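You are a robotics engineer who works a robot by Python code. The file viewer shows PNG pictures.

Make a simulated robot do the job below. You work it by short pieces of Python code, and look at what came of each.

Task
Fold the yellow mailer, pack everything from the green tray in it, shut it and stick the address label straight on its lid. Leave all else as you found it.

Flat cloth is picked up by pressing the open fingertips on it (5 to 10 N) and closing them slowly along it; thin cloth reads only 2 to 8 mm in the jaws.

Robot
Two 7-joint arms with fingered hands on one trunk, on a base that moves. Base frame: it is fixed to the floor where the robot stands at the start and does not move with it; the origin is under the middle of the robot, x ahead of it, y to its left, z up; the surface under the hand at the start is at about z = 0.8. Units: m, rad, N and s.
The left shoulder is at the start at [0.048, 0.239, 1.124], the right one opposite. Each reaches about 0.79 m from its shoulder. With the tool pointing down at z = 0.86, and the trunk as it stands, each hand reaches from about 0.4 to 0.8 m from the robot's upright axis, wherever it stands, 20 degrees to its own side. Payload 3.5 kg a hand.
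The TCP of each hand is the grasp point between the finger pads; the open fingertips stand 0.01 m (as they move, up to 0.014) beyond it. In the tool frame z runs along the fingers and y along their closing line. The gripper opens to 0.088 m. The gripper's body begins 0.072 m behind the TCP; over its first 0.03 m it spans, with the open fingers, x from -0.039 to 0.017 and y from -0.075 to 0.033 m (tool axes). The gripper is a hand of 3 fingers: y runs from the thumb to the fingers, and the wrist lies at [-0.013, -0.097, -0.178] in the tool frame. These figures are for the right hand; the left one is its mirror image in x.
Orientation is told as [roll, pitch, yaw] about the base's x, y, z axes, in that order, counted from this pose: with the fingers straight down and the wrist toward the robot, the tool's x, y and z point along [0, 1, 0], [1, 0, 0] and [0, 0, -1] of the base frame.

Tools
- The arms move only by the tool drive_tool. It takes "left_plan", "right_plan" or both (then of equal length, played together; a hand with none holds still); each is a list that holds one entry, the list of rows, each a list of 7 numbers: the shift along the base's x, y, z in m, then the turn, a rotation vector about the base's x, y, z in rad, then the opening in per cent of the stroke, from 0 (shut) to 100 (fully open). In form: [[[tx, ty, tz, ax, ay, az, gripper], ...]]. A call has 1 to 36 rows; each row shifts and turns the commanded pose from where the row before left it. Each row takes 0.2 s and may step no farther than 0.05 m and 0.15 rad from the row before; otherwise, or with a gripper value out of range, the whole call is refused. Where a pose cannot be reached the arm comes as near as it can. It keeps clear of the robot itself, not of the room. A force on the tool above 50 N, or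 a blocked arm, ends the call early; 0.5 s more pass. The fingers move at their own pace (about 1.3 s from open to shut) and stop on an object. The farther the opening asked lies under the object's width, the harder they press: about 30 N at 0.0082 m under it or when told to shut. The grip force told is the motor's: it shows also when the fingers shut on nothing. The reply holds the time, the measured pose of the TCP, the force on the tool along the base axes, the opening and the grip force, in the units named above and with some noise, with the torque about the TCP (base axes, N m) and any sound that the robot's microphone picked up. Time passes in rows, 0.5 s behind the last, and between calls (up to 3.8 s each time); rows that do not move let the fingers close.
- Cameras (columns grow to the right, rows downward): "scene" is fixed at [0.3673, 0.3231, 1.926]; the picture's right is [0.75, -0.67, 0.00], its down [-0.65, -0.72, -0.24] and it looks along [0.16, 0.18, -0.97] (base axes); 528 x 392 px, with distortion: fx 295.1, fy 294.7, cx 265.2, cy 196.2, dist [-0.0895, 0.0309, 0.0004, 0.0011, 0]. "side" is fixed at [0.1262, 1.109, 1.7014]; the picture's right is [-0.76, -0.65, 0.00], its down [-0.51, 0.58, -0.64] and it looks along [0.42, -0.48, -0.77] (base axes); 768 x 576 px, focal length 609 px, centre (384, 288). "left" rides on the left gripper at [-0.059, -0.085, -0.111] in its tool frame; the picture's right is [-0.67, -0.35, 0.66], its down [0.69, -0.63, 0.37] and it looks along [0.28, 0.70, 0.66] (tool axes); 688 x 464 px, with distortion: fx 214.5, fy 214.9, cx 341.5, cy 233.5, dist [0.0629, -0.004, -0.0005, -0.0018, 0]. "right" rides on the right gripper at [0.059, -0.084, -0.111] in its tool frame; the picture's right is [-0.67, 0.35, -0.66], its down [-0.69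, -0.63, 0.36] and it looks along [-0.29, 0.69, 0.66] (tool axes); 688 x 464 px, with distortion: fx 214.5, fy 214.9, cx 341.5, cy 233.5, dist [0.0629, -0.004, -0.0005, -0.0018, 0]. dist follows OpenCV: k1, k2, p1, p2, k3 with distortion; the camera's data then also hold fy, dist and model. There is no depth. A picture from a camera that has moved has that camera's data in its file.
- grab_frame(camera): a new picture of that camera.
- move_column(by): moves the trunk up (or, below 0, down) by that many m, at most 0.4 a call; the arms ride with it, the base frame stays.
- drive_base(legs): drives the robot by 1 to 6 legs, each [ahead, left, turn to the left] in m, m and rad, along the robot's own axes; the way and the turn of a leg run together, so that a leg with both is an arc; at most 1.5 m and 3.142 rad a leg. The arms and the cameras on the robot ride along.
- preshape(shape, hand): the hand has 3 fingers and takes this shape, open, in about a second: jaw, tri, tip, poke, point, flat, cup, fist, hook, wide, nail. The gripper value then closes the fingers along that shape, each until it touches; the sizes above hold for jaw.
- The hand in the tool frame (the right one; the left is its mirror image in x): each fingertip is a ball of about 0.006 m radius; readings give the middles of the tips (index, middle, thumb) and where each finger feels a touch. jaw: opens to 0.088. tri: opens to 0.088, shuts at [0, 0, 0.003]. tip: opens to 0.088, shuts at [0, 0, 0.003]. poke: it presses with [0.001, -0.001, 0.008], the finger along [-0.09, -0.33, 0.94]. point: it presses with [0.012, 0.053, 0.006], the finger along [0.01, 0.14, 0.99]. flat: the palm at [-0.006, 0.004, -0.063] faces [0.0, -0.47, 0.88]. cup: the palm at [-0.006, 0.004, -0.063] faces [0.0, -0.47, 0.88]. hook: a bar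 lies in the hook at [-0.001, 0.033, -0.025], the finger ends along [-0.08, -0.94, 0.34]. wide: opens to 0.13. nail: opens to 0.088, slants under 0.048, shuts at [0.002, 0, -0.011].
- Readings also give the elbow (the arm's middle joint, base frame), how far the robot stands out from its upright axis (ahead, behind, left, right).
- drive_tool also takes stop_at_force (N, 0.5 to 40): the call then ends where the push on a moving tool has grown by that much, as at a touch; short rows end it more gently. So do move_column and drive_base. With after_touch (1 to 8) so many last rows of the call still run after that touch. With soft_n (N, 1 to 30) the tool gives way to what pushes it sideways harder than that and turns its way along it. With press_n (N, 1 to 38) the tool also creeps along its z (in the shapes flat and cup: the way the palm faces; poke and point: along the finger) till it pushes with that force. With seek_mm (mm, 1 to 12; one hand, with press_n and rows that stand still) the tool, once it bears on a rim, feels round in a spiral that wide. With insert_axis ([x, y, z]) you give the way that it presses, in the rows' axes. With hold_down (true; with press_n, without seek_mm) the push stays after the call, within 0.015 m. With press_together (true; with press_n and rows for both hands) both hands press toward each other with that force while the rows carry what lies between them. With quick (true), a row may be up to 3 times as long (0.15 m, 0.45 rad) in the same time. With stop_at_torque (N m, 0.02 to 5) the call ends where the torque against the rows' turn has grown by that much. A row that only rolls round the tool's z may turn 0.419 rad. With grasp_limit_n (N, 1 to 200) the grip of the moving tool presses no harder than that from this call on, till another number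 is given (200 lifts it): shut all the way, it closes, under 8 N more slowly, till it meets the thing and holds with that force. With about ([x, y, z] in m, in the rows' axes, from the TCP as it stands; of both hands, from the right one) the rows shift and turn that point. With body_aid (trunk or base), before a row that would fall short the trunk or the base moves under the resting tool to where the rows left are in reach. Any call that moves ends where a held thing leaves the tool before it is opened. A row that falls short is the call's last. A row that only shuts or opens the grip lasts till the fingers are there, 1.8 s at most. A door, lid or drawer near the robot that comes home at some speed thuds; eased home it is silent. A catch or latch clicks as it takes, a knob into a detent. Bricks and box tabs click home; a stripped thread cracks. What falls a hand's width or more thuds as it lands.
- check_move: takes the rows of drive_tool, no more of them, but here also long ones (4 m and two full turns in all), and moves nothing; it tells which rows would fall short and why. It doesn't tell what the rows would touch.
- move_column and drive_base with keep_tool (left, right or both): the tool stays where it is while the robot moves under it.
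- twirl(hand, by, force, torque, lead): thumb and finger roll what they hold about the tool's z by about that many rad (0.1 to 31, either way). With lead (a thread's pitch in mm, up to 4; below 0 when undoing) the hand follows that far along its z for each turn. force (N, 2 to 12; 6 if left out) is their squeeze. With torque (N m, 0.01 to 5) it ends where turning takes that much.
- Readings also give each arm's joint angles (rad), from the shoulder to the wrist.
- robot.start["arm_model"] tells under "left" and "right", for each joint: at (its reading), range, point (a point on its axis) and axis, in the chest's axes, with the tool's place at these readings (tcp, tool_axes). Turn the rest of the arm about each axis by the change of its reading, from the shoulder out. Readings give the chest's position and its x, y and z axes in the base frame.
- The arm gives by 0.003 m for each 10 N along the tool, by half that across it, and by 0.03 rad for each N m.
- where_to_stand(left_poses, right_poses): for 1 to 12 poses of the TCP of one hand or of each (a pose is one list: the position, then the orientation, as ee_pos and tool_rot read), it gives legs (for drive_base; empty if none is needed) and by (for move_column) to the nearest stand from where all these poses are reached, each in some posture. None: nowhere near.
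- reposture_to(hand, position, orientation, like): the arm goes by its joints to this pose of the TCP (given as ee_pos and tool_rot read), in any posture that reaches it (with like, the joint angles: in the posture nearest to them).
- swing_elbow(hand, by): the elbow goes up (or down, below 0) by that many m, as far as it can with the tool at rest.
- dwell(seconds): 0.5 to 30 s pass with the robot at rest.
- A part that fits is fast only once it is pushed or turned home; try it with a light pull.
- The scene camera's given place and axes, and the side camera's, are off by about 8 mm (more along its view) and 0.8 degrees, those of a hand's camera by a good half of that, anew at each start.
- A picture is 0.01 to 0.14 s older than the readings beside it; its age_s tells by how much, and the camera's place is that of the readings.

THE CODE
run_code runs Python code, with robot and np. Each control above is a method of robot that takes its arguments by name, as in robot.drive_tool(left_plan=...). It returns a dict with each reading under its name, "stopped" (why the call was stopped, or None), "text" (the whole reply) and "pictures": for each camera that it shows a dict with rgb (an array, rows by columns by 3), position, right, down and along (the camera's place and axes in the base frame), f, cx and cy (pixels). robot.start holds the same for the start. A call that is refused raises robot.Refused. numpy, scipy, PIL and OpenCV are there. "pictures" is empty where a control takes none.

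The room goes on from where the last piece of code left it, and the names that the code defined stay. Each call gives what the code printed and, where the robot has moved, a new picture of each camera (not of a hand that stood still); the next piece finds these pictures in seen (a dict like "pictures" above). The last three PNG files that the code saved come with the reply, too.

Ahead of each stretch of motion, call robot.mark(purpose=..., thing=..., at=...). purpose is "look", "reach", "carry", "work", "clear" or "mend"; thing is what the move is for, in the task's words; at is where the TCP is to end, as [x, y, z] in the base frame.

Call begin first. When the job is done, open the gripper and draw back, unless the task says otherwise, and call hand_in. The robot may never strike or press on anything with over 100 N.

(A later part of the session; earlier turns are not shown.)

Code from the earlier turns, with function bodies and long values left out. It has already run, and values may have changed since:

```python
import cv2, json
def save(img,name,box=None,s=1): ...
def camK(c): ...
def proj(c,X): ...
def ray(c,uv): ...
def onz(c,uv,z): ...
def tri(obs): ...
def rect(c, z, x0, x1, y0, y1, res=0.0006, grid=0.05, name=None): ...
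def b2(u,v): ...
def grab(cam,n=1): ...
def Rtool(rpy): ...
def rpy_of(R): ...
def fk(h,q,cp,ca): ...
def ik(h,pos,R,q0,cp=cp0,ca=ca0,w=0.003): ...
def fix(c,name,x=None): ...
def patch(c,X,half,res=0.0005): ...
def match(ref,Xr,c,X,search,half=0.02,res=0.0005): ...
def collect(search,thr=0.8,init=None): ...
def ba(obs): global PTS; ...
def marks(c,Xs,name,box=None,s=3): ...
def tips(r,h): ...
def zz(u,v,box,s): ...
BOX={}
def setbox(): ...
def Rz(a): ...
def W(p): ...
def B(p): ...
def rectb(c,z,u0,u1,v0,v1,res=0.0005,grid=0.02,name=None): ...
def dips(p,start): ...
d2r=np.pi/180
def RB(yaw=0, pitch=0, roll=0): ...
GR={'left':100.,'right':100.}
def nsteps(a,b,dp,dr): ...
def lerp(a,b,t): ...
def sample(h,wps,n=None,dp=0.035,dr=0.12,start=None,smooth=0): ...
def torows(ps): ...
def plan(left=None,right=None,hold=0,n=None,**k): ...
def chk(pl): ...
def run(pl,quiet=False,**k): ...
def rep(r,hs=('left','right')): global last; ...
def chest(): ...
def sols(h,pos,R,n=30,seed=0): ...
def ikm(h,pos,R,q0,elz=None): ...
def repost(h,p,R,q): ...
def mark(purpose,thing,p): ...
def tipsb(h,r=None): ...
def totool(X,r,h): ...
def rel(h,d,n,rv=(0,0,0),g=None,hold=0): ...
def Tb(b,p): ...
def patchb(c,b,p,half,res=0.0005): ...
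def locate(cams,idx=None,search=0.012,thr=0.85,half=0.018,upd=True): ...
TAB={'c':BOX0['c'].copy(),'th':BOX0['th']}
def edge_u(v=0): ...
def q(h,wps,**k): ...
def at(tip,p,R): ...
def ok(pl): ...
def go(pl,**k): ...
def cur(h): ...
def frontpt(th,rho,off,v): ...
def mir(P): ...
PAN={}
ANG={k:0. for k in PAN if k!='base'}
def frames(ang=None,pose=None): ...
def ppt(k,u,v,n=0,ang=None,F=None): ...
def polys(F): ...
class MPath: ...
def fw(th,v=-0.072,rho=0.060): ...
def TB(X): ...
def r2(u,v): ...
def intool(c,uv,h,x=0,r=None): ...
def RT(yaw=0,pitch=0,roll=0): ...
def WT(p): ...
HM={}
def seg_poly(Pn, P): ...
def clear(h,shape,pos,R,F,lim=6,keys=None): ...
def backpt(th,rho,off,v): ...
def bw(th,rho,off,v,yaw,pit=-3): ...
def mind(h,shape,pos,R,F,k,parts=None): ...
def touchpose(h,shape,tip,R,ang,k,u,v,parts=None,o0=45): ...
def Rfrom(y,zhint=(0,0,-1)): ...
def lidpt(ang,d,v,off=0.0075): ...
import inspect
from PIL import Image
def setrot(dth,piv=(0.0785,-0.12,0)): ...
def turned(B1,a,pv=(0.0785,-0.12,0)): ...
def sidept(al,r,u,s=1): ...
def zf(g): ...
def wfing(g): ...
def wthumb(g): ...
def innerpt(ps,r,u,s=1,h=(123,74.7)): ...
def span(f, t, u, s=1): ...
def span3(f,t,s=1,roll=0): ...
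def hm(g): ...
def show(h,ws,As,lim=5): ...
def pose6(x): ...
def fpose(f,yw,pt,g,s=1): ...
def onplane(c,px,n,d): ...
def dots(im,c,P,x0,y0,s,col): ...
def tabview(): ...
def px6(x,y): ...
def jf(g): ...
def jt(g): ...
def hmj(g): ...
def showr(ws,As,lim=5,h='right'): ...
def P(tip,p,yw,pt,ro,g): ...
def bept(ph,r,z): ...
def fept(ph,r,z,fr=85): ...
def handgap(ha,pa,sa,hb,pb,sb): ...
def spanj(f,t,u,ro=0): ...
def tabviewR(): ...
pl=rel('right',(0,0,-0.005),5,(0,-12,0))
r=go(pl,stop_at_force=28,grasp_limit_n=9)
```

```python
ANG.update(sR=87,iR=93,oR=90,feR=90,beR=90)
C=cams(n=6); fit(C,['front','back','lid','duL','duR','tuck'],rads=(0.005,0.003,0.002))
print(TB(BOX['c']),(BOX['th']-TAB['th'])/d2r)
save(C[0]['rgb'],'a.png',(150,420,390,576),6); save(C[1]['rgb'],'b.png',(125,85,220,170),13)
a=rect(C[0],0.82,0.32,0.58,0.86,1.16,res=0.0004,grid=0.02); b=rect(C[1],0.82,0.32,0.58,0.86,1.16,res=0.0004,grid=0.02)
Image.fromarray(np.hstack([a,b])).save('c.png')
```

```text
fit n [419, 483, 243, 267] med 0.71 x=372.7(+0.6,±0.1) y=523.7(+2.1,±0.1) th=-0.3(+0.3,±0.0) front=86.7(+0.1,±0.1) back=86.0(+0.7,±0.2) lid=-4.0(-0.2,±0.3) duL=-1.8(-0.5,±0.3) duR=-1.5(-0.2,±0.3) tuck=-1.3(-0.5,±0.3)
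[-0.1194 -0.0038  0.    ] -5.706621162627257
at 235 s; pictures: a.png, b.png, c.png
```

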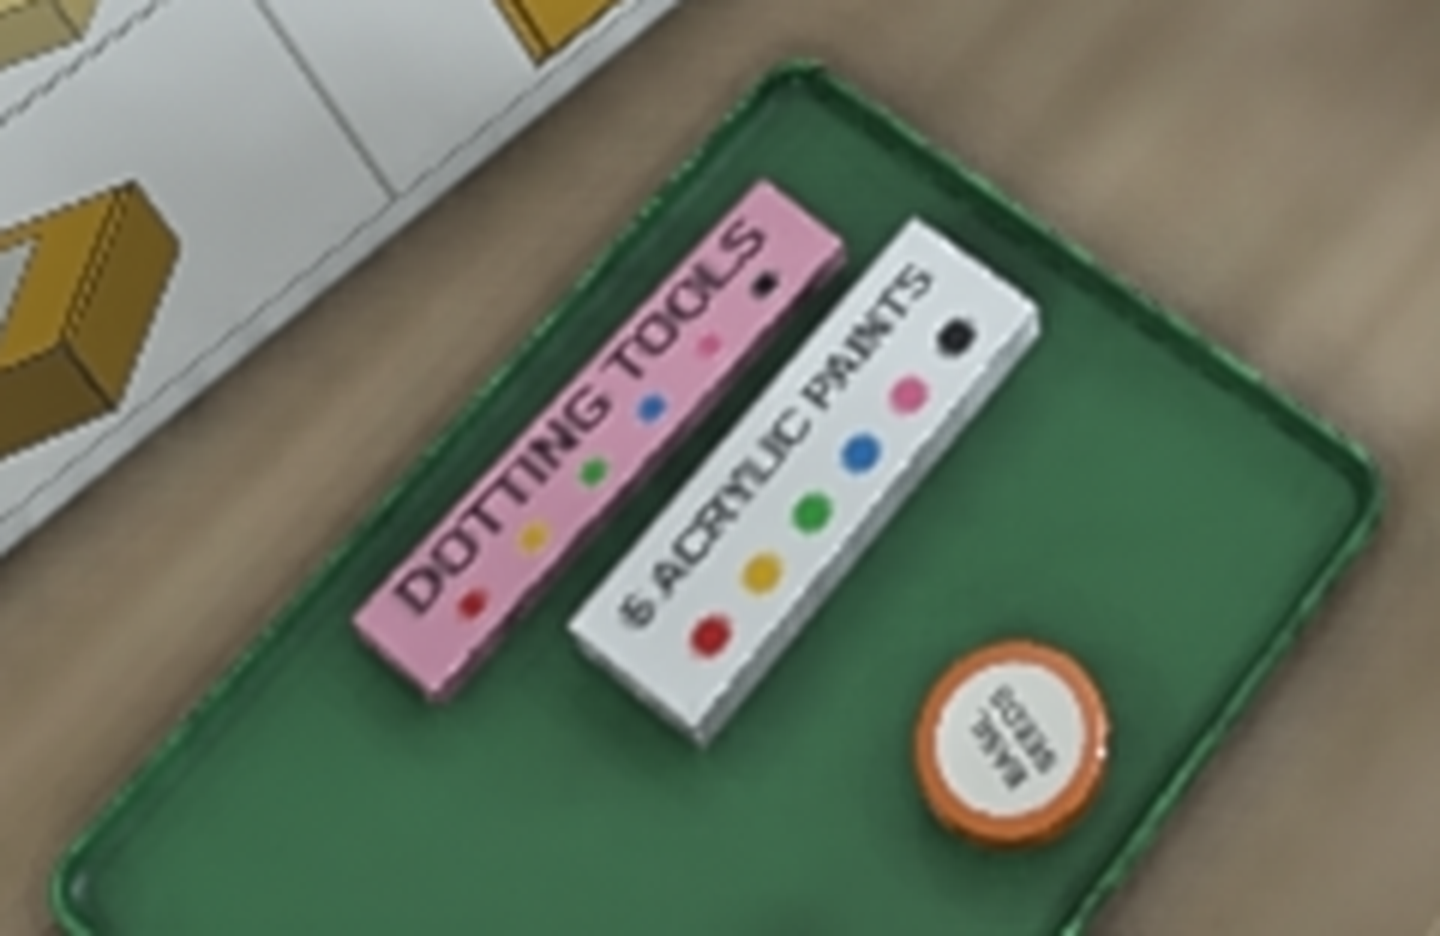

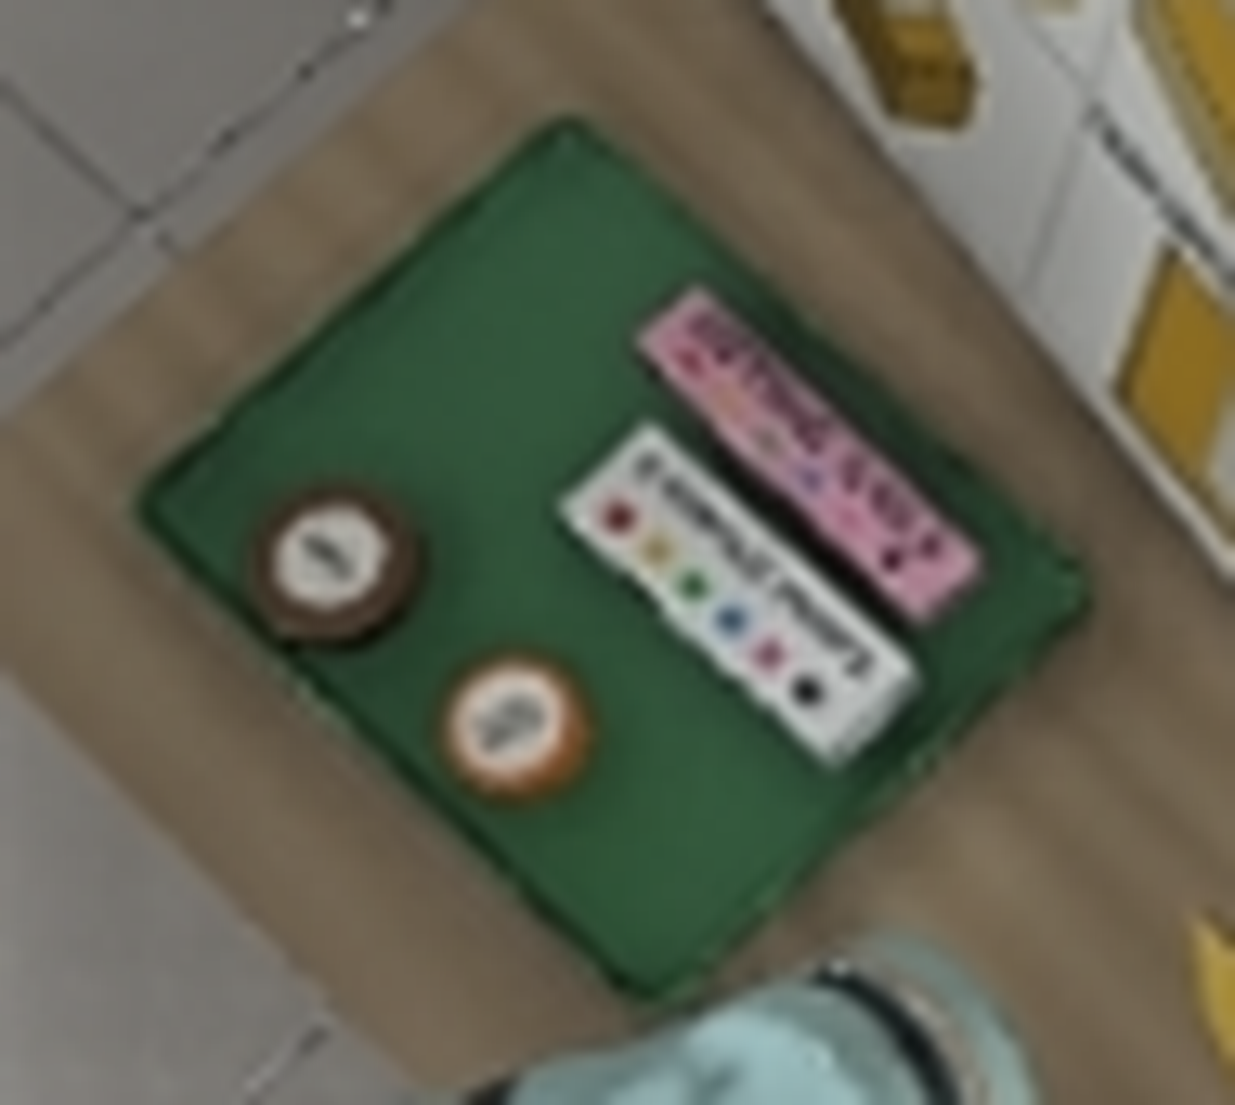

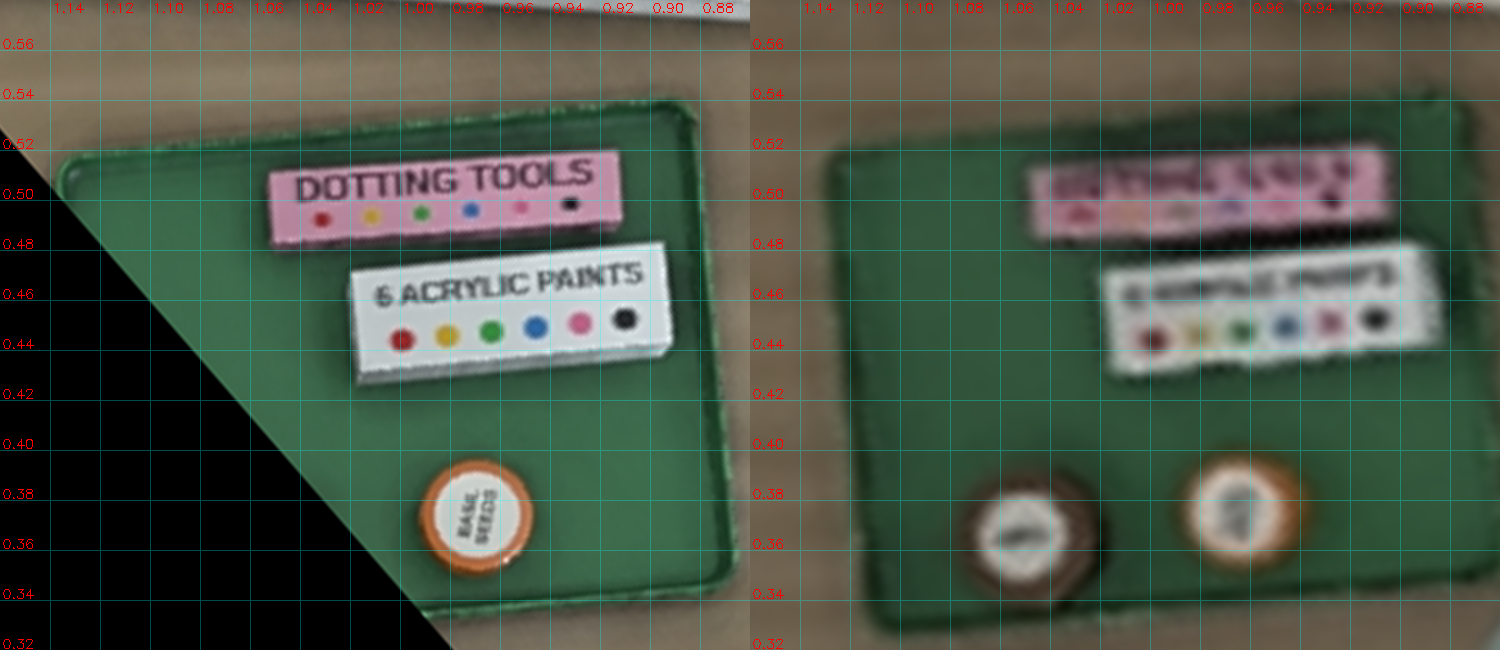

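```python
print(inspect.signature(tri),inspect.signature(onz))
def sp(p): return (150+p[0]/6-0.5,420+p[1]/6-0.5)
def cp(p): return (125+p[0]/13-0.5,85+p[1]/13-0.5)
def tri2(*obs):
    A=np.zeros((3,3));b=np.zeros(3);rs=[]
    for c,p in obs:
        o,d=ray(c,np.array([p],float)); o=np.ravel(o); d=np.ravel(d); d=d/np.linalg.norm(d); M=np.eye(3)-np.outer(d,d); A+=M; b+=M@o; rs.append((o,M))
    X=np.linalg.solve(A,b); return X,max(np.linalg.norm(M@(X-o)) for o,M in rs)
for n,a,b in (('pink red',(472,604),(690,358)),('pink blk',(765,285),(893,557)),('white red',(710,636),(618,516)),('white grn',(812,513),(694,584)),('white blk',(956,338),(807,691)),('basil',(1008,740),(510,720)),('rim corner',(800,65),(1085,590))):
    X,e=tri2((C[0],sp(a)),(C[1],cp(b))); print(n,X.round(4),round(e*1000,1))
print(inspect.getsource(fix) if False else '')
for z in (0.818,0.825): 
    print(z,'pink',np.array([np.ravel(onz(C[0],sp(p),z))[:2] for p in ((355,622),(763,180),(843,243),(435,690))]).round(4).tolist())
    print(z,'white',np.array([np.ravel(onz(C[0],sp(p),z))[:2] for p in ((568,626),(915,217),(1037,305),(700,730))]).round(4).tolist())
for z in (0.82,0.825,0.83,0.835): print('wax',z,np.ravel(onz(C[1],cp((330,555)),z)).round(4))
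print('card corners'); 
for n,a,b in (('LR',(636/2,746/2),(700/3,432/3)),('UR',(475/2,441/2),(780/3,268/3)),('LL',(190/2,1114/2),(530/3,228/3))):
    X,e=tri2((C[0],a),(C[1],b)); print(n,X.round(3),TB(X).round(3),round(e*1000,1))
```

```text
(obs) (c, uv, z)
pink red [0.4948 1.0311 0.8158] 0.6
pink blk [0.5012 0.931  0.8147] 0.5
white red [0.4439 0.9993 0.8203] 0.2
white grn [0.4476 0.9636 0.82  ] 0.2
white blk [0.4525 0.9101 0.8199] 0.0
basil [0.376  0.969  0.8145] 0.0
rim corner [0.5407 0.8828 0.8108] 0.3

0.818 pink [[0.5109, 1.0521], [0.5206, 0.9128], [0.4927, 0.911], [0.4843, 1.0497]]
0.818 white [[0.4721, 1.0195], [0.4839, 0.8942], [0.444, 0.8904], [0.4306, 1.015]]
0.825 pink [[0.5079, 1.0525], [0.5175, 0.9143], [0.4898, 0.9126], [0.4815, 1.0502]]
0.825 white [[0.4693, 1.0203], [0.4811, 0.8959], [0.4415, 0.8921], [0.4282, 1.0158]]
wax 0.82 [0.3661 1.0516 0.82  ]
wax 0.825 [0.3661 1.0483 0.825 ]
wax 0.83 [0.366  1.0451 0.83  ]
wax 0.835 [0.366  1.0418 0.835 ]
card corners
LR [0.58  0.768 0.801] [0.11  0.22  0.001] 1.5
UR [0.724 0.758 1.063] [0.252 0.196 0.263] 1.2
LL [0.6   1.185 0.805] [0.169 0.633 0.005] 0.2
at 235 s; pictures: none, as the robot has not moved
```

```python
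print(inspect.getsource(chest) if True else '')
bx,by,bh=last['robot x, y, heading']; print('base TAB',TB([bx,by,0.8]))
def RW(yaw,pitch=0,roll=0): return RB(yaw-BOX['th']/d2r,pitch,roll)
def reach(h,poses,base,q0=None,dz=0):
    bx,by,bh=last['robot x, y, heading']; nb=WT([base[0],base[1],0]); nh=base[2]
    q_=np.array(q0 if q0 is not None else last[h+'_joint angles']); out=[]
    for x in poses:
        Rd=Rz(bh-nh); p=Rd@(x[0]-np.array([nb[0],nb[1],dz]))+np.array([bx,by,0])
        q_,e,m,el=ikm(h,p,Rd@x[1],q_); out.append('%.0f/%.2f/j4 %.1f'%(e*1000,m,q_[3]))
    return out
Bnow=dict(c=BOX['c'].copy(),th=BOX['th'])
BOX['c']=WT([-0.080,0.060,0]); BOX['th']=TAB['th']
IT=dict(white=dict(c=(0.4569,0.9551),yaw=5.7,w=41,top=0.820),pink=dict(c=(0.5033,0.981),yaw=3.75,w=27,top=0.8152),wax=dict(c=(0.366,1.053),yaw=5,w=50,top=0.818),basil=dict(c=(0.376,0.969),yaw=5,w=45,top=0.8145))
gr=[(np.array([*v['c'],0.811]),RW(v['yaw'])) for v in IT.values()]
plc=[(W(np.array(p)/1000),RB(0)) for p in ((24,-28,14),(-30,-24,14),(24,66,14),(-27,72,14),(-30,-24,120))]
lf=[(W([0.095,0.160,0.155]),RB(-100,-65)),(W([0.035,0.120,0.155]),RB(-85,-65)),(W([0.062,0.062,0.155]),RB(-65,-65))]
lid=[(W([0.09,0.03,0.26]),RB(-20,0)),(W([-0.06,0.03,0.135]),RB(-20,-44)),(W([-0.05,0.03,0.08]),RB(-20,-10))]
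rf=[(W([0.095,-0.08,0.25]),RB(90,-70,15)),(W([0.07,-0.08,0.24]),RB(90,-70,-38)),(W([0.095,-0.160,0.155]),RB(100,-65)),(W([0.062,-0.062,0.155]),RB(65,-65)),(W([-0.02,-0.12,0.03]),RB(90,0,-34)),(W([0.05,-0.06,0.06]),RB(45,0))]
lab=[(WT([-0.04,-0.425,0.074]),RT(20,-70)),(W([-0.045,0,0.09]),RB(0,-70))]
for base in ((-0.62,0.06,0.095),(-0.60,0.06,0.095),(-0.58,0.08,0.095)):
    print(base); print(' grasp',reach('left',gr,base)); print(' place',reach('left',plc,base)); print(' flap',reach('left',lf,base),'lid',reach('left',lid,base)); print(' right',reach('right',rf,base),'label',reach('right',lab,base))
BOX['c']=Bnow['c'].copy(); BOX['th']=Bnow['th']
```

```text
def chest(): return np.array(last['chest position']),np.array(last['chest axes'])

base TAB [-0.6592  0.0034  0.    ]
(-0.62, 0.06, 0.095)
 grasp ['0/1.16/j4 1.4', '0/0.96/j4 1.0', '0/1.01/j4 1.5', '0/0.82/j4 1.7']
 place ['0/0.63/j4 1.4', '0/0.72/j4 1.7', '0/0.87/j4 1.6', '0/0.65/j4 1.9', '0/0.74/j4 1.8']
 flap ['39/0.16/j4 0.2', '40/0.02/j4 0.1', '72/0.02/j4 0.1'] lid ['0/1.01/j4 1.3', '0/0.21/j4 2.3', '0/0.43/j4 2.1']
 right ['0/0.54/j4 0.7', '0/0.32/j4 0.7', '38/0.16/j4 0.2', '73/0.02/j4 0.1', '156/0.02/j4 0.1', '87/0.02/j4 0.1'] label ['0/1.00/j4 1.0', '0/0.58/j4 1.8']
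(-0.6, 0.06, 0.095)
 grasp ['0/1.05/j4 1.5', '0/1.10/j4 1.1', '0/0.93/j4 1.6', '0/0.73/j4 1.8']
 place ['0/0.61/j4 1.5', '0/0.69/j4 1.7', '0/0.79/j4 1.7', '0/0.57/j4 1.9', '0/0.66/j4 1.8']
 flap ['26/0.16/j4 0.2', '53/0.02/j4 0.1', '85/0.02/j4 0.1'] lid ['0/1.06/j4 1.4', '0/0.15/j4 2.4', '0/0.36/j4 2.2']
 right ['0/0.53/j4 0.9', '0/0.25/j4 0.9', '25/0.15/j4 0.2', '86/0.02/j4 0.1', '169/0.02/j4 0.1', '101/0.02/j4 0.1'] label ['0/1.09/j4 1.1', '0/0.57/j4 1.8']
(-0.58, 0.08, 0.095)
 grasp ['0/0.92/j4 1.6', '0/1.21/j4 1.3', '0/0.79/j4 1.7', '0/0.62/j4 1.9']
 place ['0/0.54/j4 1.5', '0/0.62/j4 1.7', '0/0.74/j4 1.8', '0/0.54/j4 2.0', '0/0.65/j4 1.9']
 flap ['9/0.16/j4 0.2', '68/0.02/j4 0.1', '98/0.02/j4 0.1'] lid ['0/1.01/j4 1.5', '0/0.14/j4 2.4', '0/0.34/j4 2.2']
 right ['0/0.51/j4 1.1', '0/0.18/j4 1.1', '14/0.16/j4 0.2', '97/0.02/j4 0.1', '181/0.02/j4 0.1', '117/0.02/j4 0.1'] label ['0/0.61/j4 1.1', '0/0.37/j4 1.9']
at 235 s; pictures: none, as the robot has not moved
```

```python
pr,Rr,_=cur('right'); cb=W([0,0,0]); 
up=rel('right',(0,0,0.0055),2)['right']
rot=[]; p=pr.copy()
for i in range(5):
    pn=cb+Rz(d2r)@(p-cb); pn[2]=p[2]; rot.append([*map(float,pn-p),0,0,float(d2r),0.]); p=pn
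wl=[(W([-0.006,0.108,0.045]),RB(-87,6),56),(W([-0.015,0.115,0.105]),RB(-75,3),52),(W([-0.03,0.16,0.125]),RB(-52,0),46)]
pl={'left':torows(sample('left',wl,n=7)),'right':up+rot}
print(max(np.linalg.norm(x[3:6]) for x in pl['left']),max(np.linalg.norm(x[:3]) for x in pl['left']))
mark('carry','yellow mailer (square it and slide it fully onto the table)',p)
r=go(pl,grasp_limit_n=25)
bx,by,bh=last['robot x, y, heading']; tgt=WT([-0.615,0.058,0]); d=Rz(-bh)@(tgt-np.array([bx,by,0.8]))
mark('carry','yellow mailer (slide it fully onto the table)',np.array(last['right_ee_pos'])+Rz(bh)@np.array([d[0],d[1],0]))
r=robot.drive_base(legs=[[float(d[0]),float(d[1]),0.015]]); rep(r); print(r['robot x, y, heading'])
BOX['th']=TAB['th']; BOX['c']=np.array(r['right_ee_pos'])*[1,1,0]+[0,0,0.8]-Rz(BOX['th'])@np.array([0.0105,-0.119,0])
C=cams(); fit(C,['front','back','lid'],rads=(0.01,0.006,0.004,0.003,0.002)); print(TB(BOX['c']),(BOX['th']-TAB['th'])/d2r); rep(r); views(C,(0,1,2))
```

```text
0.10386489423494649 0.0302939274851927
t 237.3 stopped None ["left joints allow a turn about the tool's z of: [1.571, -1.745]", "right joints allow a turn about the tool's z of: [1.047, -4.712]"]
  left uvz [-30.  160.4 121.7] y/p/r [-52.    0.2   0. ] F [-0.1  0.4  0.3] w 0.0624 g 0.0 
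  right uvz [  21.6 -118.2   23.4] y/p/r [ 94.7   1.2 -33.7] F [-1.3 -0.5  3.7] w 0.0083 g 24.7 [('right_touch', [[0.0008, 0.0058, 0.0034], [-0.009, 0.0054, 0.001], [-0.0019, -0.0041, 0.002]])]
t 238.8 stopped None 
  left uvz [  5.  229.2 121.9] y/p/r [-51.2   0.3  -0.2] F [ 0.4  0.1 -0.3] w 0.0624 g 0.1 
  right uvz [ 62.6 -51.3  22.6] y/p/r [ 95.9   1.7 -33.8] F [ 1.4 -0.7  3.9] w 0.0086 g 24.5 [('right_touch', [[0.0013, 0.0048, 0.0016], [-0.0083, 0.0058, 0.0003], [-0.001, -0.005, 0.002]])]
[-0.1236, 0.5363, 0.092]
fit n [429, 498, 368, 278] med 0.68 x=408.7(-4.6,±0.1) y=589.3(-0.3,±0.1) th=7.7(+2.3,±0.0) front=86.6(-0.1,±0.1) back=85.5(-0.6,±0.2) lid=-2.6(+1.4,±0.2)
[-0.0774  0.0581  0.    ] 2.2773085473762413
t 238.8 stopped None 
  left uvz [ -7.7 166.2 121.9] y/p/r [-59.2   0.3  -0.2] F [ 0.4  0.  -0.3] w 0.0624 g 0.1 
  right uvz [  10.3 -119.6   22.6] y/p/r [ 87.9   1.7 -33.8] F [ 1.3 -0.9  3.9] w 0.0086 g 24.5 [('right_touch', [[0.0013, 0.0048, 0.0016], [-0.0083, 0.0058, 0.0003], [-0.001, -0.005, 0.002]])]
at 239 s; pictures: scene, right, left, side, a.png, b.png, c.png
```

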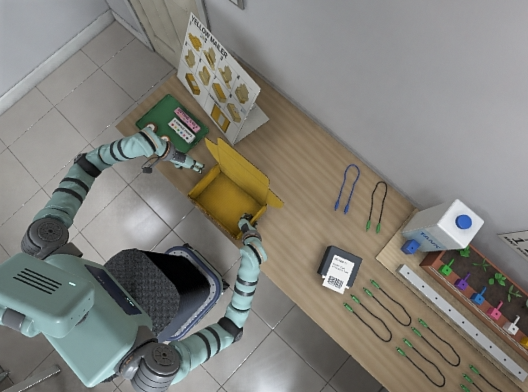

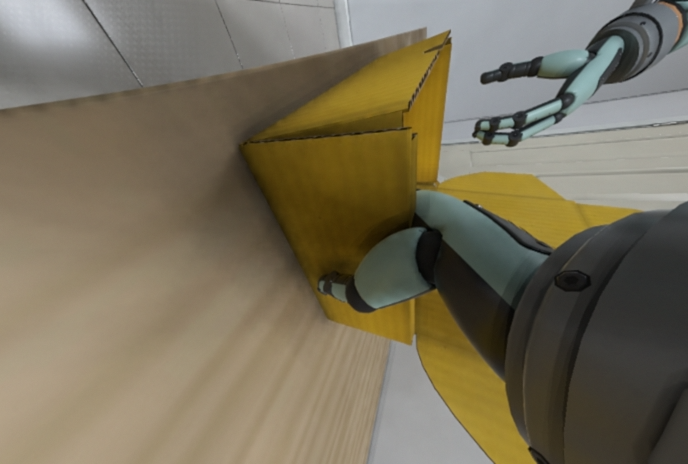

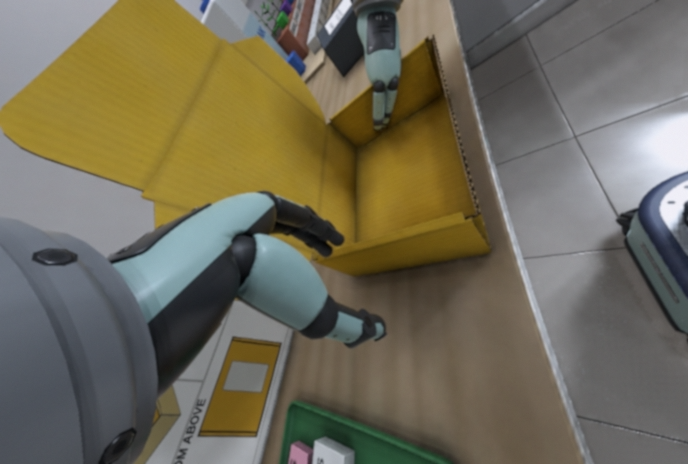

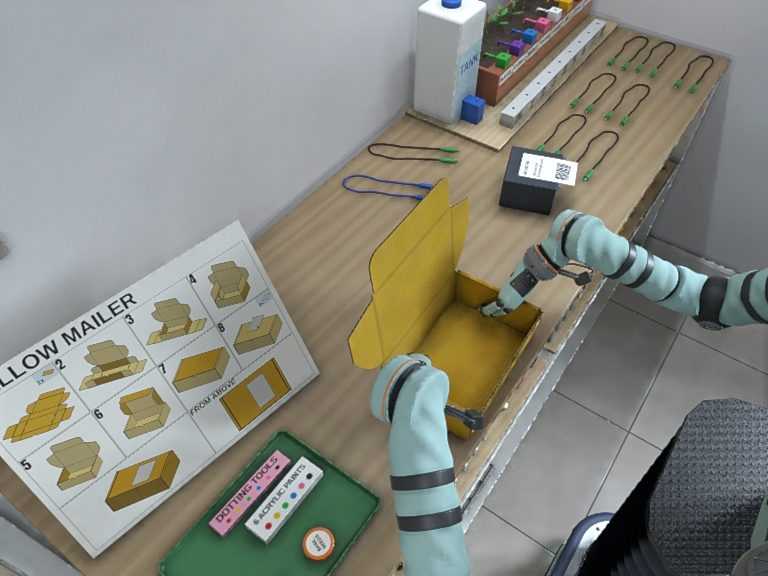

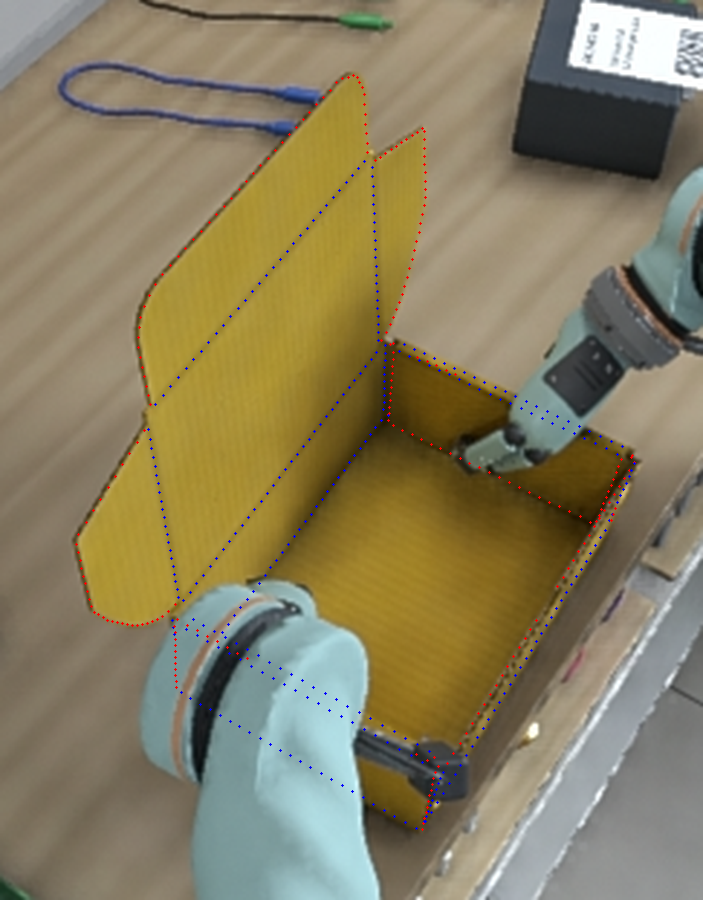

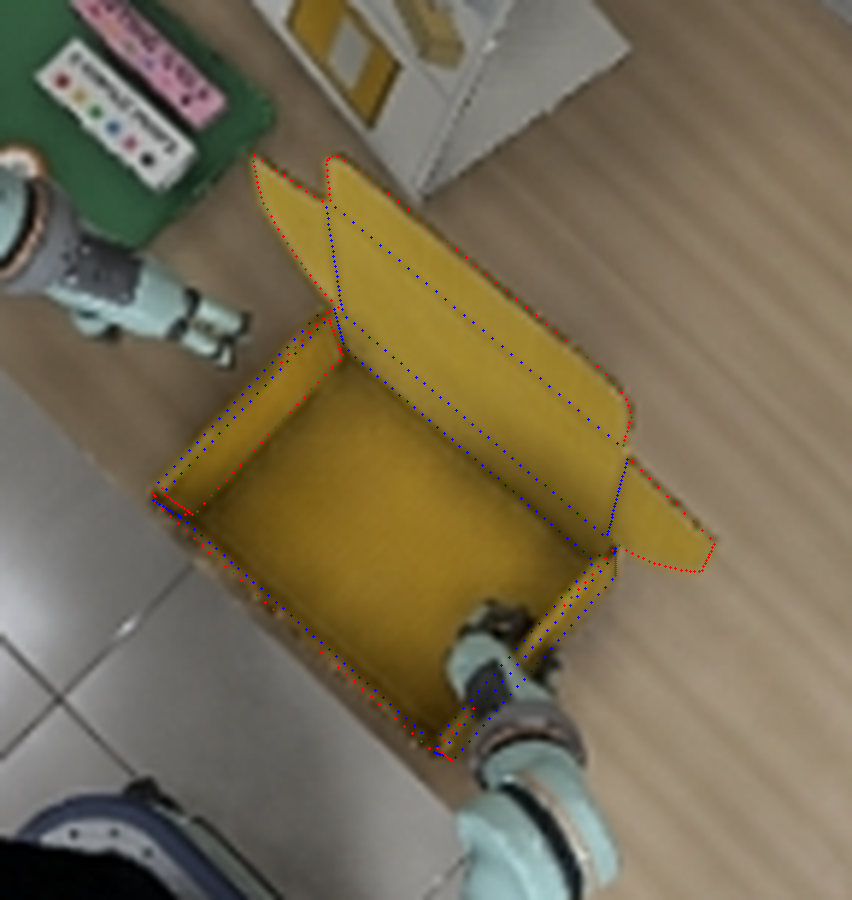

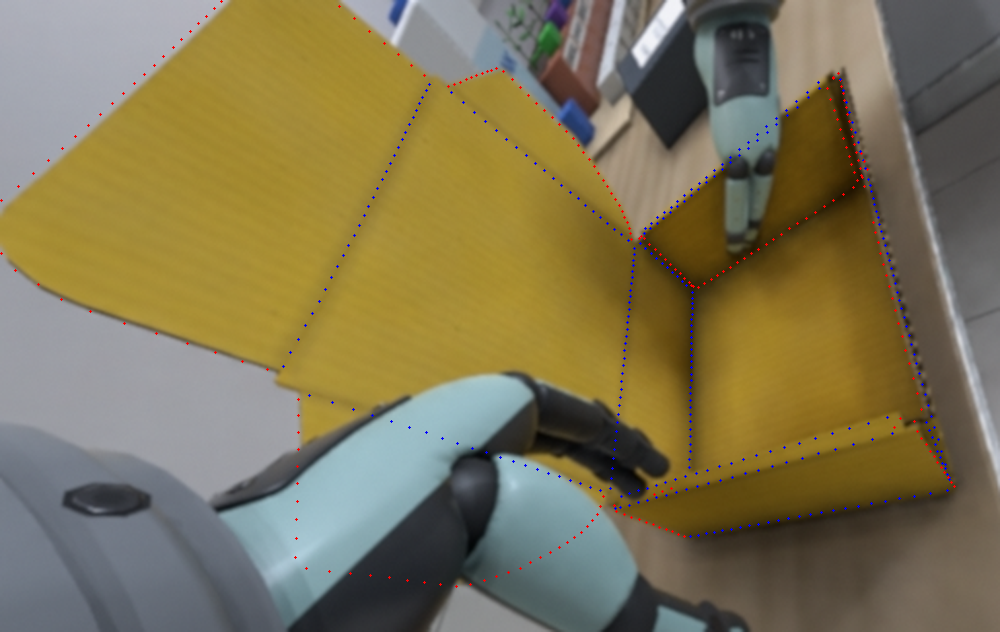

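```python
print(IT); print(ANG); print(GR); print({k:(v[0],v[1]) if len(v)>1 else v for k,v in list(PAN.items())[:0]})
for k,v in HM['jaw'](88).items(): print(k,np.round(v[0]),np.round(v[1]),v[2])
C=cams()
save(C[0]['rgb'],'side.png',s=1.5); save(C[1]['rgb'],'scene.png',s=2); save(C[2]['rgb'],'left.png',s=1.5)
rep(last)
```

```text
{'white': {'c': (0.4569, 0.9551), 'yaw': 5.7, 'w': 41, 'top': 0.82}, 'pink': {'c': (0.5033, 0.981), 'yaw': 3.75, 'w': 27, 'top': 0.8152}, 'wax': {'c': (0.366, 1.053), 'yaw': 5, 'w': 50, 'top': 0.818}, 'basil': {'c': (0.376, 0.969), 'yaw': 5, 'w': 45, 'top': 0.8145}}
{'front': np.float64(86.58613291349793), 'back': np.float64(85.4735954704644), 'lid': np.float64(-2.591304755864863), 'tuck': np.float64(-1.3472130957992952), 'feL': 90, 'beL': 90, 'duL': np.float64(-1.7770203866808183), 'oL': np.float64(89.54073702185698), 'sL': 85, 'iL': 95, 'feR': 90, 'beR': 90, 'duR': np.float64(-1.4831600815922925), 'oR': 90, 'sR': 87, 'iR': 93}
{'left': 46.0, 'right': 0.0}
{}
idx1 [ 10  24 -68] [  7.  41. -32.] 7.5
idx2 [  7.  41. -32.] [ 5. 50.  3.] 6.5
mid1 [ -9  30 -73] [ -9.  45. -34.] 7.5
mid2 [ -9.  45. -34.] [-9. 50.  3.] 6.5
thenar [  0 -31 -82] [ -1. -37. -45.] 13
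th [ -1. -37. -45.] [  0. -50.   2.] 7.5
palm [  8  20 -76] [   2  -30 -115] 13
palm2 [ -9  25 -78] [ -12  -28 -117] 13
flange [ -13  -58 -130] [ -13  -97 -178] 42
cam [  60  -86 -114] [  62  -91 -131] 18
t 238.8 stopped None 
  left uvz [ -7.7 166.2 121.9] y/p/r [-59.2   0.3  -0.2] F [ 0.4  0.  -0.3] w 0.0624 g 0.1 
  right uvz [  10.3 -119.6   22.6] y/p/r [ 87.9   1.7 -33.8] F [ 1.3 -0.9  3.9] w 0.0086 g 24.5 [('right_touch', [[0.0013, 0.0048, 0.0016], [-0.0083, 0.0058, 0.0003], [-0.001, -0.005, 0.002]])]
at 239 s; pictures: side.png, scene.png, left.png
```

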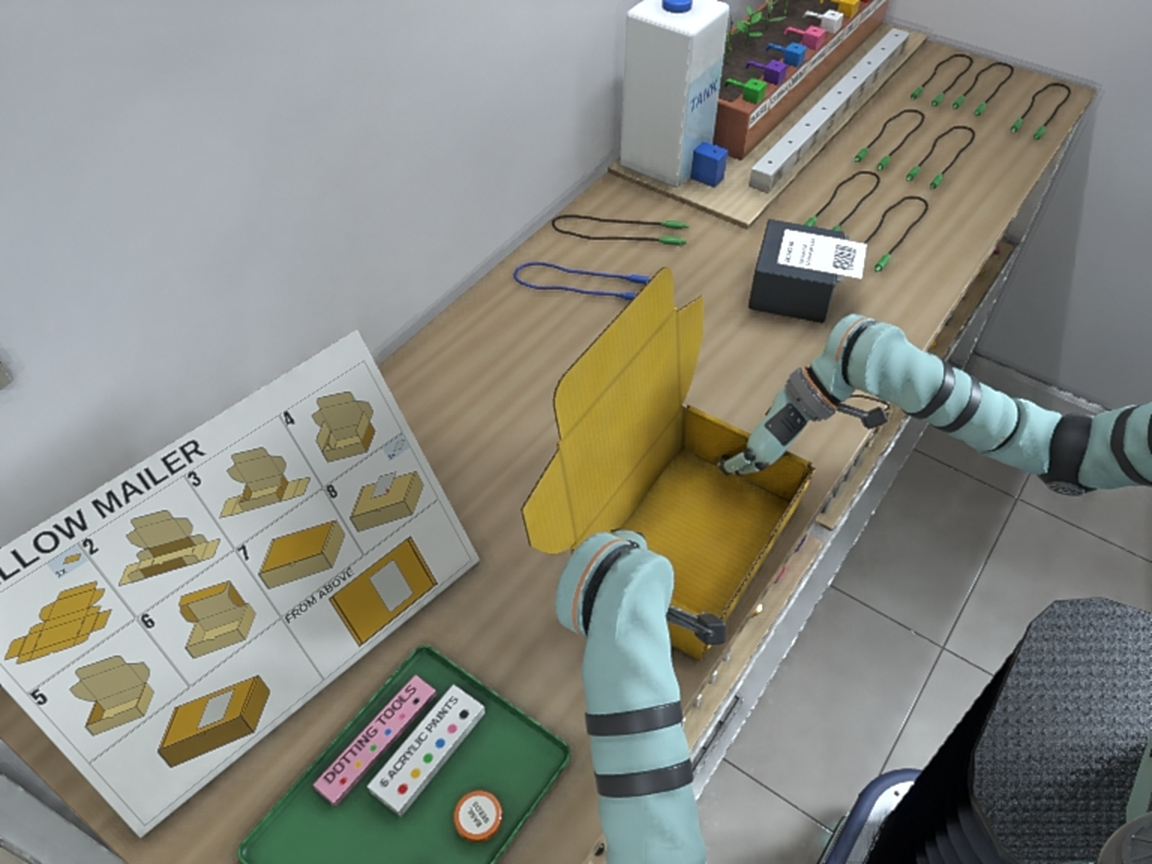

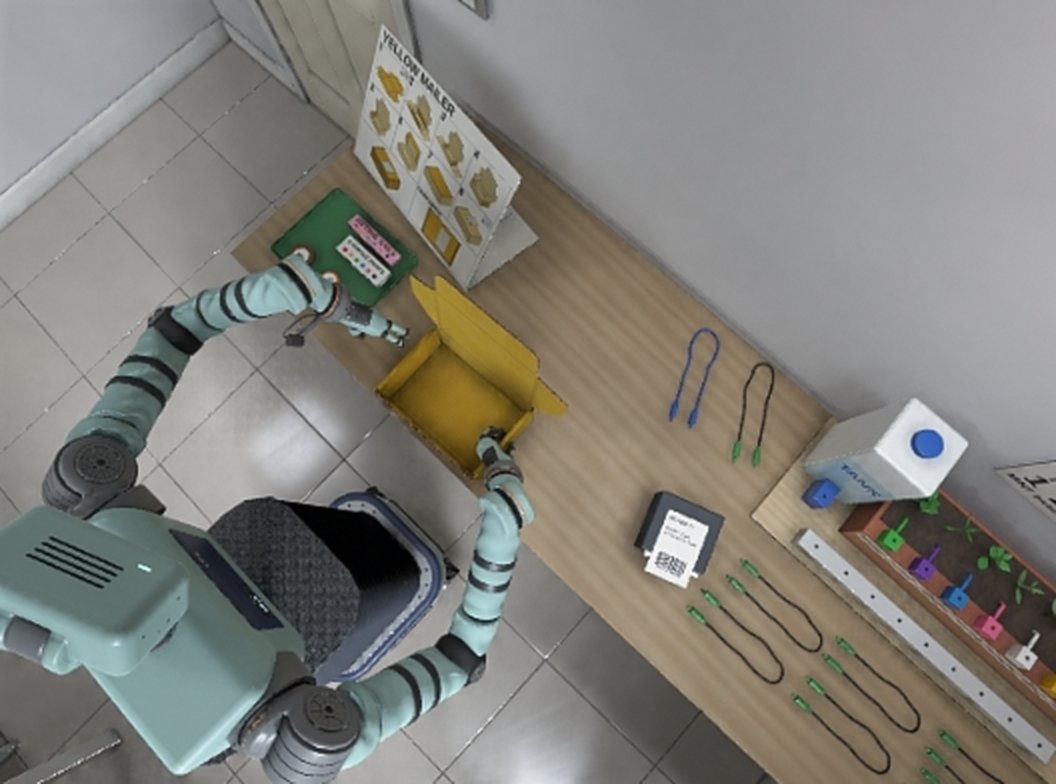

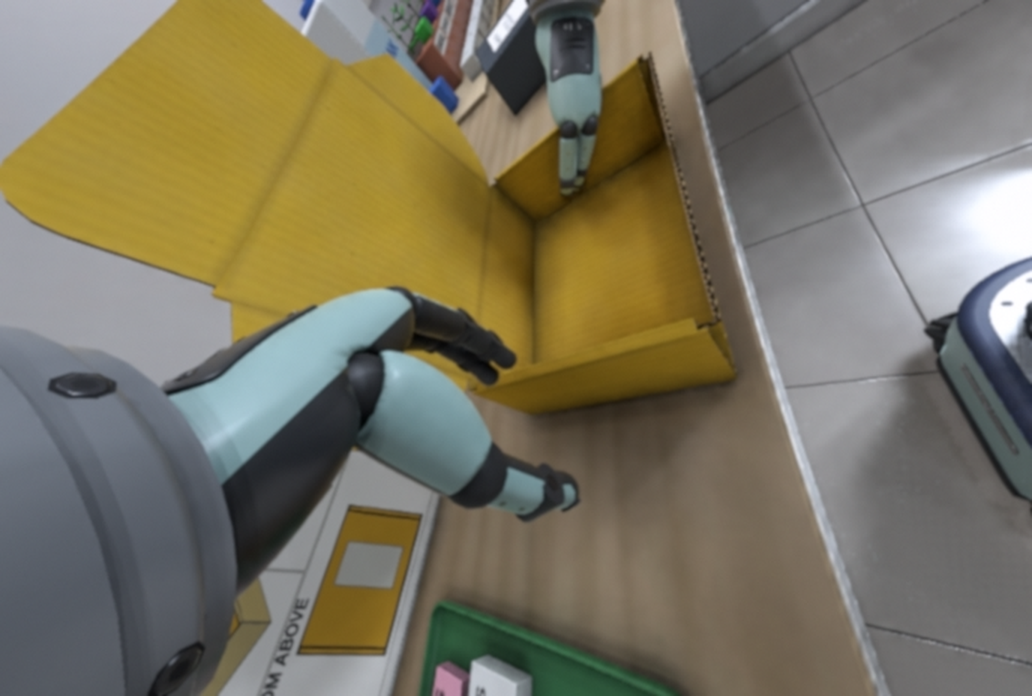

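```python
pr,Rr,_=cur('right')
wr=[(pr+[0,0,0.007],Rr,14),(pr+[0,0,0.03],Rr,40),(W(np.array([10,-121,95])/1000),RB(80,0,-22),70),P(jf,(40,-185,140),62,0,-5,100),P(jf,(72,-203,150),60,0,0,100)]
showr(wr,[{}]*5,8)
it=IT['white']; Rw=RW(it['yaw'])
wl=[(W(np.array([0,260,120])/1000),RB(-30),42),(np.array([it['c'][0]-0.003,it['c'][1],0.862]),Rw,36)]
show('left',wl,[{}]*2,15)
pl=plan(left=wl,right=wr,dp=0.03,smooth=0)
print(len(pl['left']),ok(pl))
for x in sample('right',wr,n=len(pl['left'])): showr([x],[{}],6)
print(np.round(last['right_joint angles'],2),np.round(last['left_joint angles'],2))
```

```text
[  10. -120.   29.] [ 88.   2. -34.] 14 ['idx2-beR 5+', 'idx2-oR 8+', 'idx2-iR 1-', 'mid2-beR 4+', 'mid2-oR 7+', 'mid2-iR 0-', 'th-beR 3-', 'th-oR 0-', 'th-iR 7+', 'palm-sR 8-', 'palm-iR 8-']
[  10. -120.   52.] [ 88.   2. -34.] 40 []
[  10. -121.   95.] [ 80.   0. -22.] 70 []
[  15. -228.  143.] [62.  0. -5.] 100 []
[  45. -245.  153.] [60.  0.  0.] 100 []
[ -0. 260. 120.] [-30.   0.   0.] 42 []
[ 94. 356.  62.] [-2.  0.  0.] 36 []
10 True
[  10. -120.   22.] [ 88.   2. -34.] 0 ['idx2-beR -1+', 'idx2-oR 2+', 'idx2-iR -5-', 'mid2-beR -2+', 'mid2-oR 1+', 'mid2-iR -6-', 'th-beR -3-', 'th-oR -6-', 'th-iR 1+', 'palm-sR 2-', 'palm-iR 2-']
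[  10. -120.   48.] [ 88.   2. -34.] 36 []
[  10. -120.   66.] [ 85.   1. -30.] 50 []
[  10. -121.   82.] [ 82.   0. -26.] 61 []
[  10. -125.   97.] [ 79.  -0. -21.] 71 []
[  11. -147.  107.] [ 75.  -1. -18.] 77 []
[  12. -170.  117.] [ 72.  -1. -14.] 84 []
[  13. -192.  127.] [ 68.  -1. -11.] 90 []
[  14. -215.  137.] [64. -0. -7.] 96 []
[  23. -233.  146.] [61. -0. -4.] 100 []
[  45. -245.  153.] [60.  0.  0.] 100 []
[ 0.58  0.36 -0.2   1.8   1.27 -1.55 -0.78] [ 0.87  0.82 -0.37  1.84  1.76 -1.71  0.34]
at 239 s; pictures: scene, side
```

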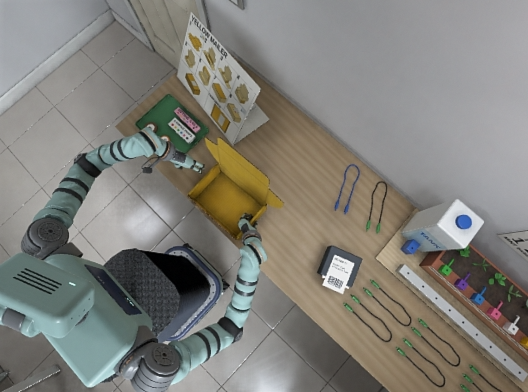

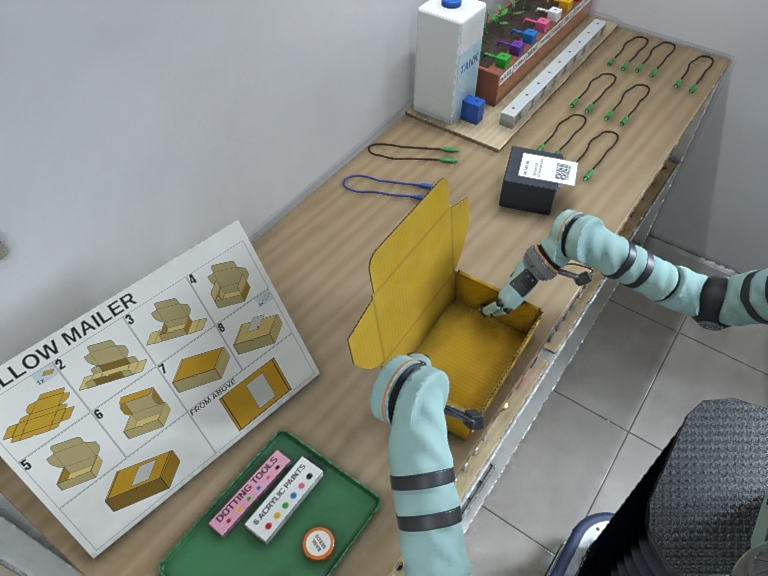

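```python
pre=[(pr,Rr,0),(pr+[0,0,0.0015],Rr,16),(pr+[0,0,0.004],Rr,28),(pr+[0,0,0.016],Rr,40)]
rest=sample('right',wr[2:],n=10,start=pre[-1],smooth=1)
psr=pre+rest[1:]
psl=sample('left',wl,n=len(psr)-1,smooth=2)
pl={'left':torows(psl),'right':torows(psr)}
mark('reach','white box of acrylic paints in the green tray',wl[-1][0])
r=go(pl)
C=cams()
save(C[0]['rgb'],'side.png',s=1.5); save(C[2]['rgb'],'left.png',s=1.5)
```

```text
t 242.6 stopped None ["left joints allow a turn about the tool's z of: [1.396, -2.094]", "right joints allow a turn about the tool's z of: [2.094, -1.222]"]
  left uvz [ 93.1 355.5  62.6] y/p/r [-2.3 -0.1  0.2] F [ 0.5  0.5 -0.4] w 0.0476 g 0.0 
  right uvz [  43.7 -247.1  154.7] y/p/r [60.  -0.2  0.2] F [ 1.  -0.6 -0.5] w 0.081 g 0.0
at 243 s; pictures: scene, right, left, side, side.png, left.png
```

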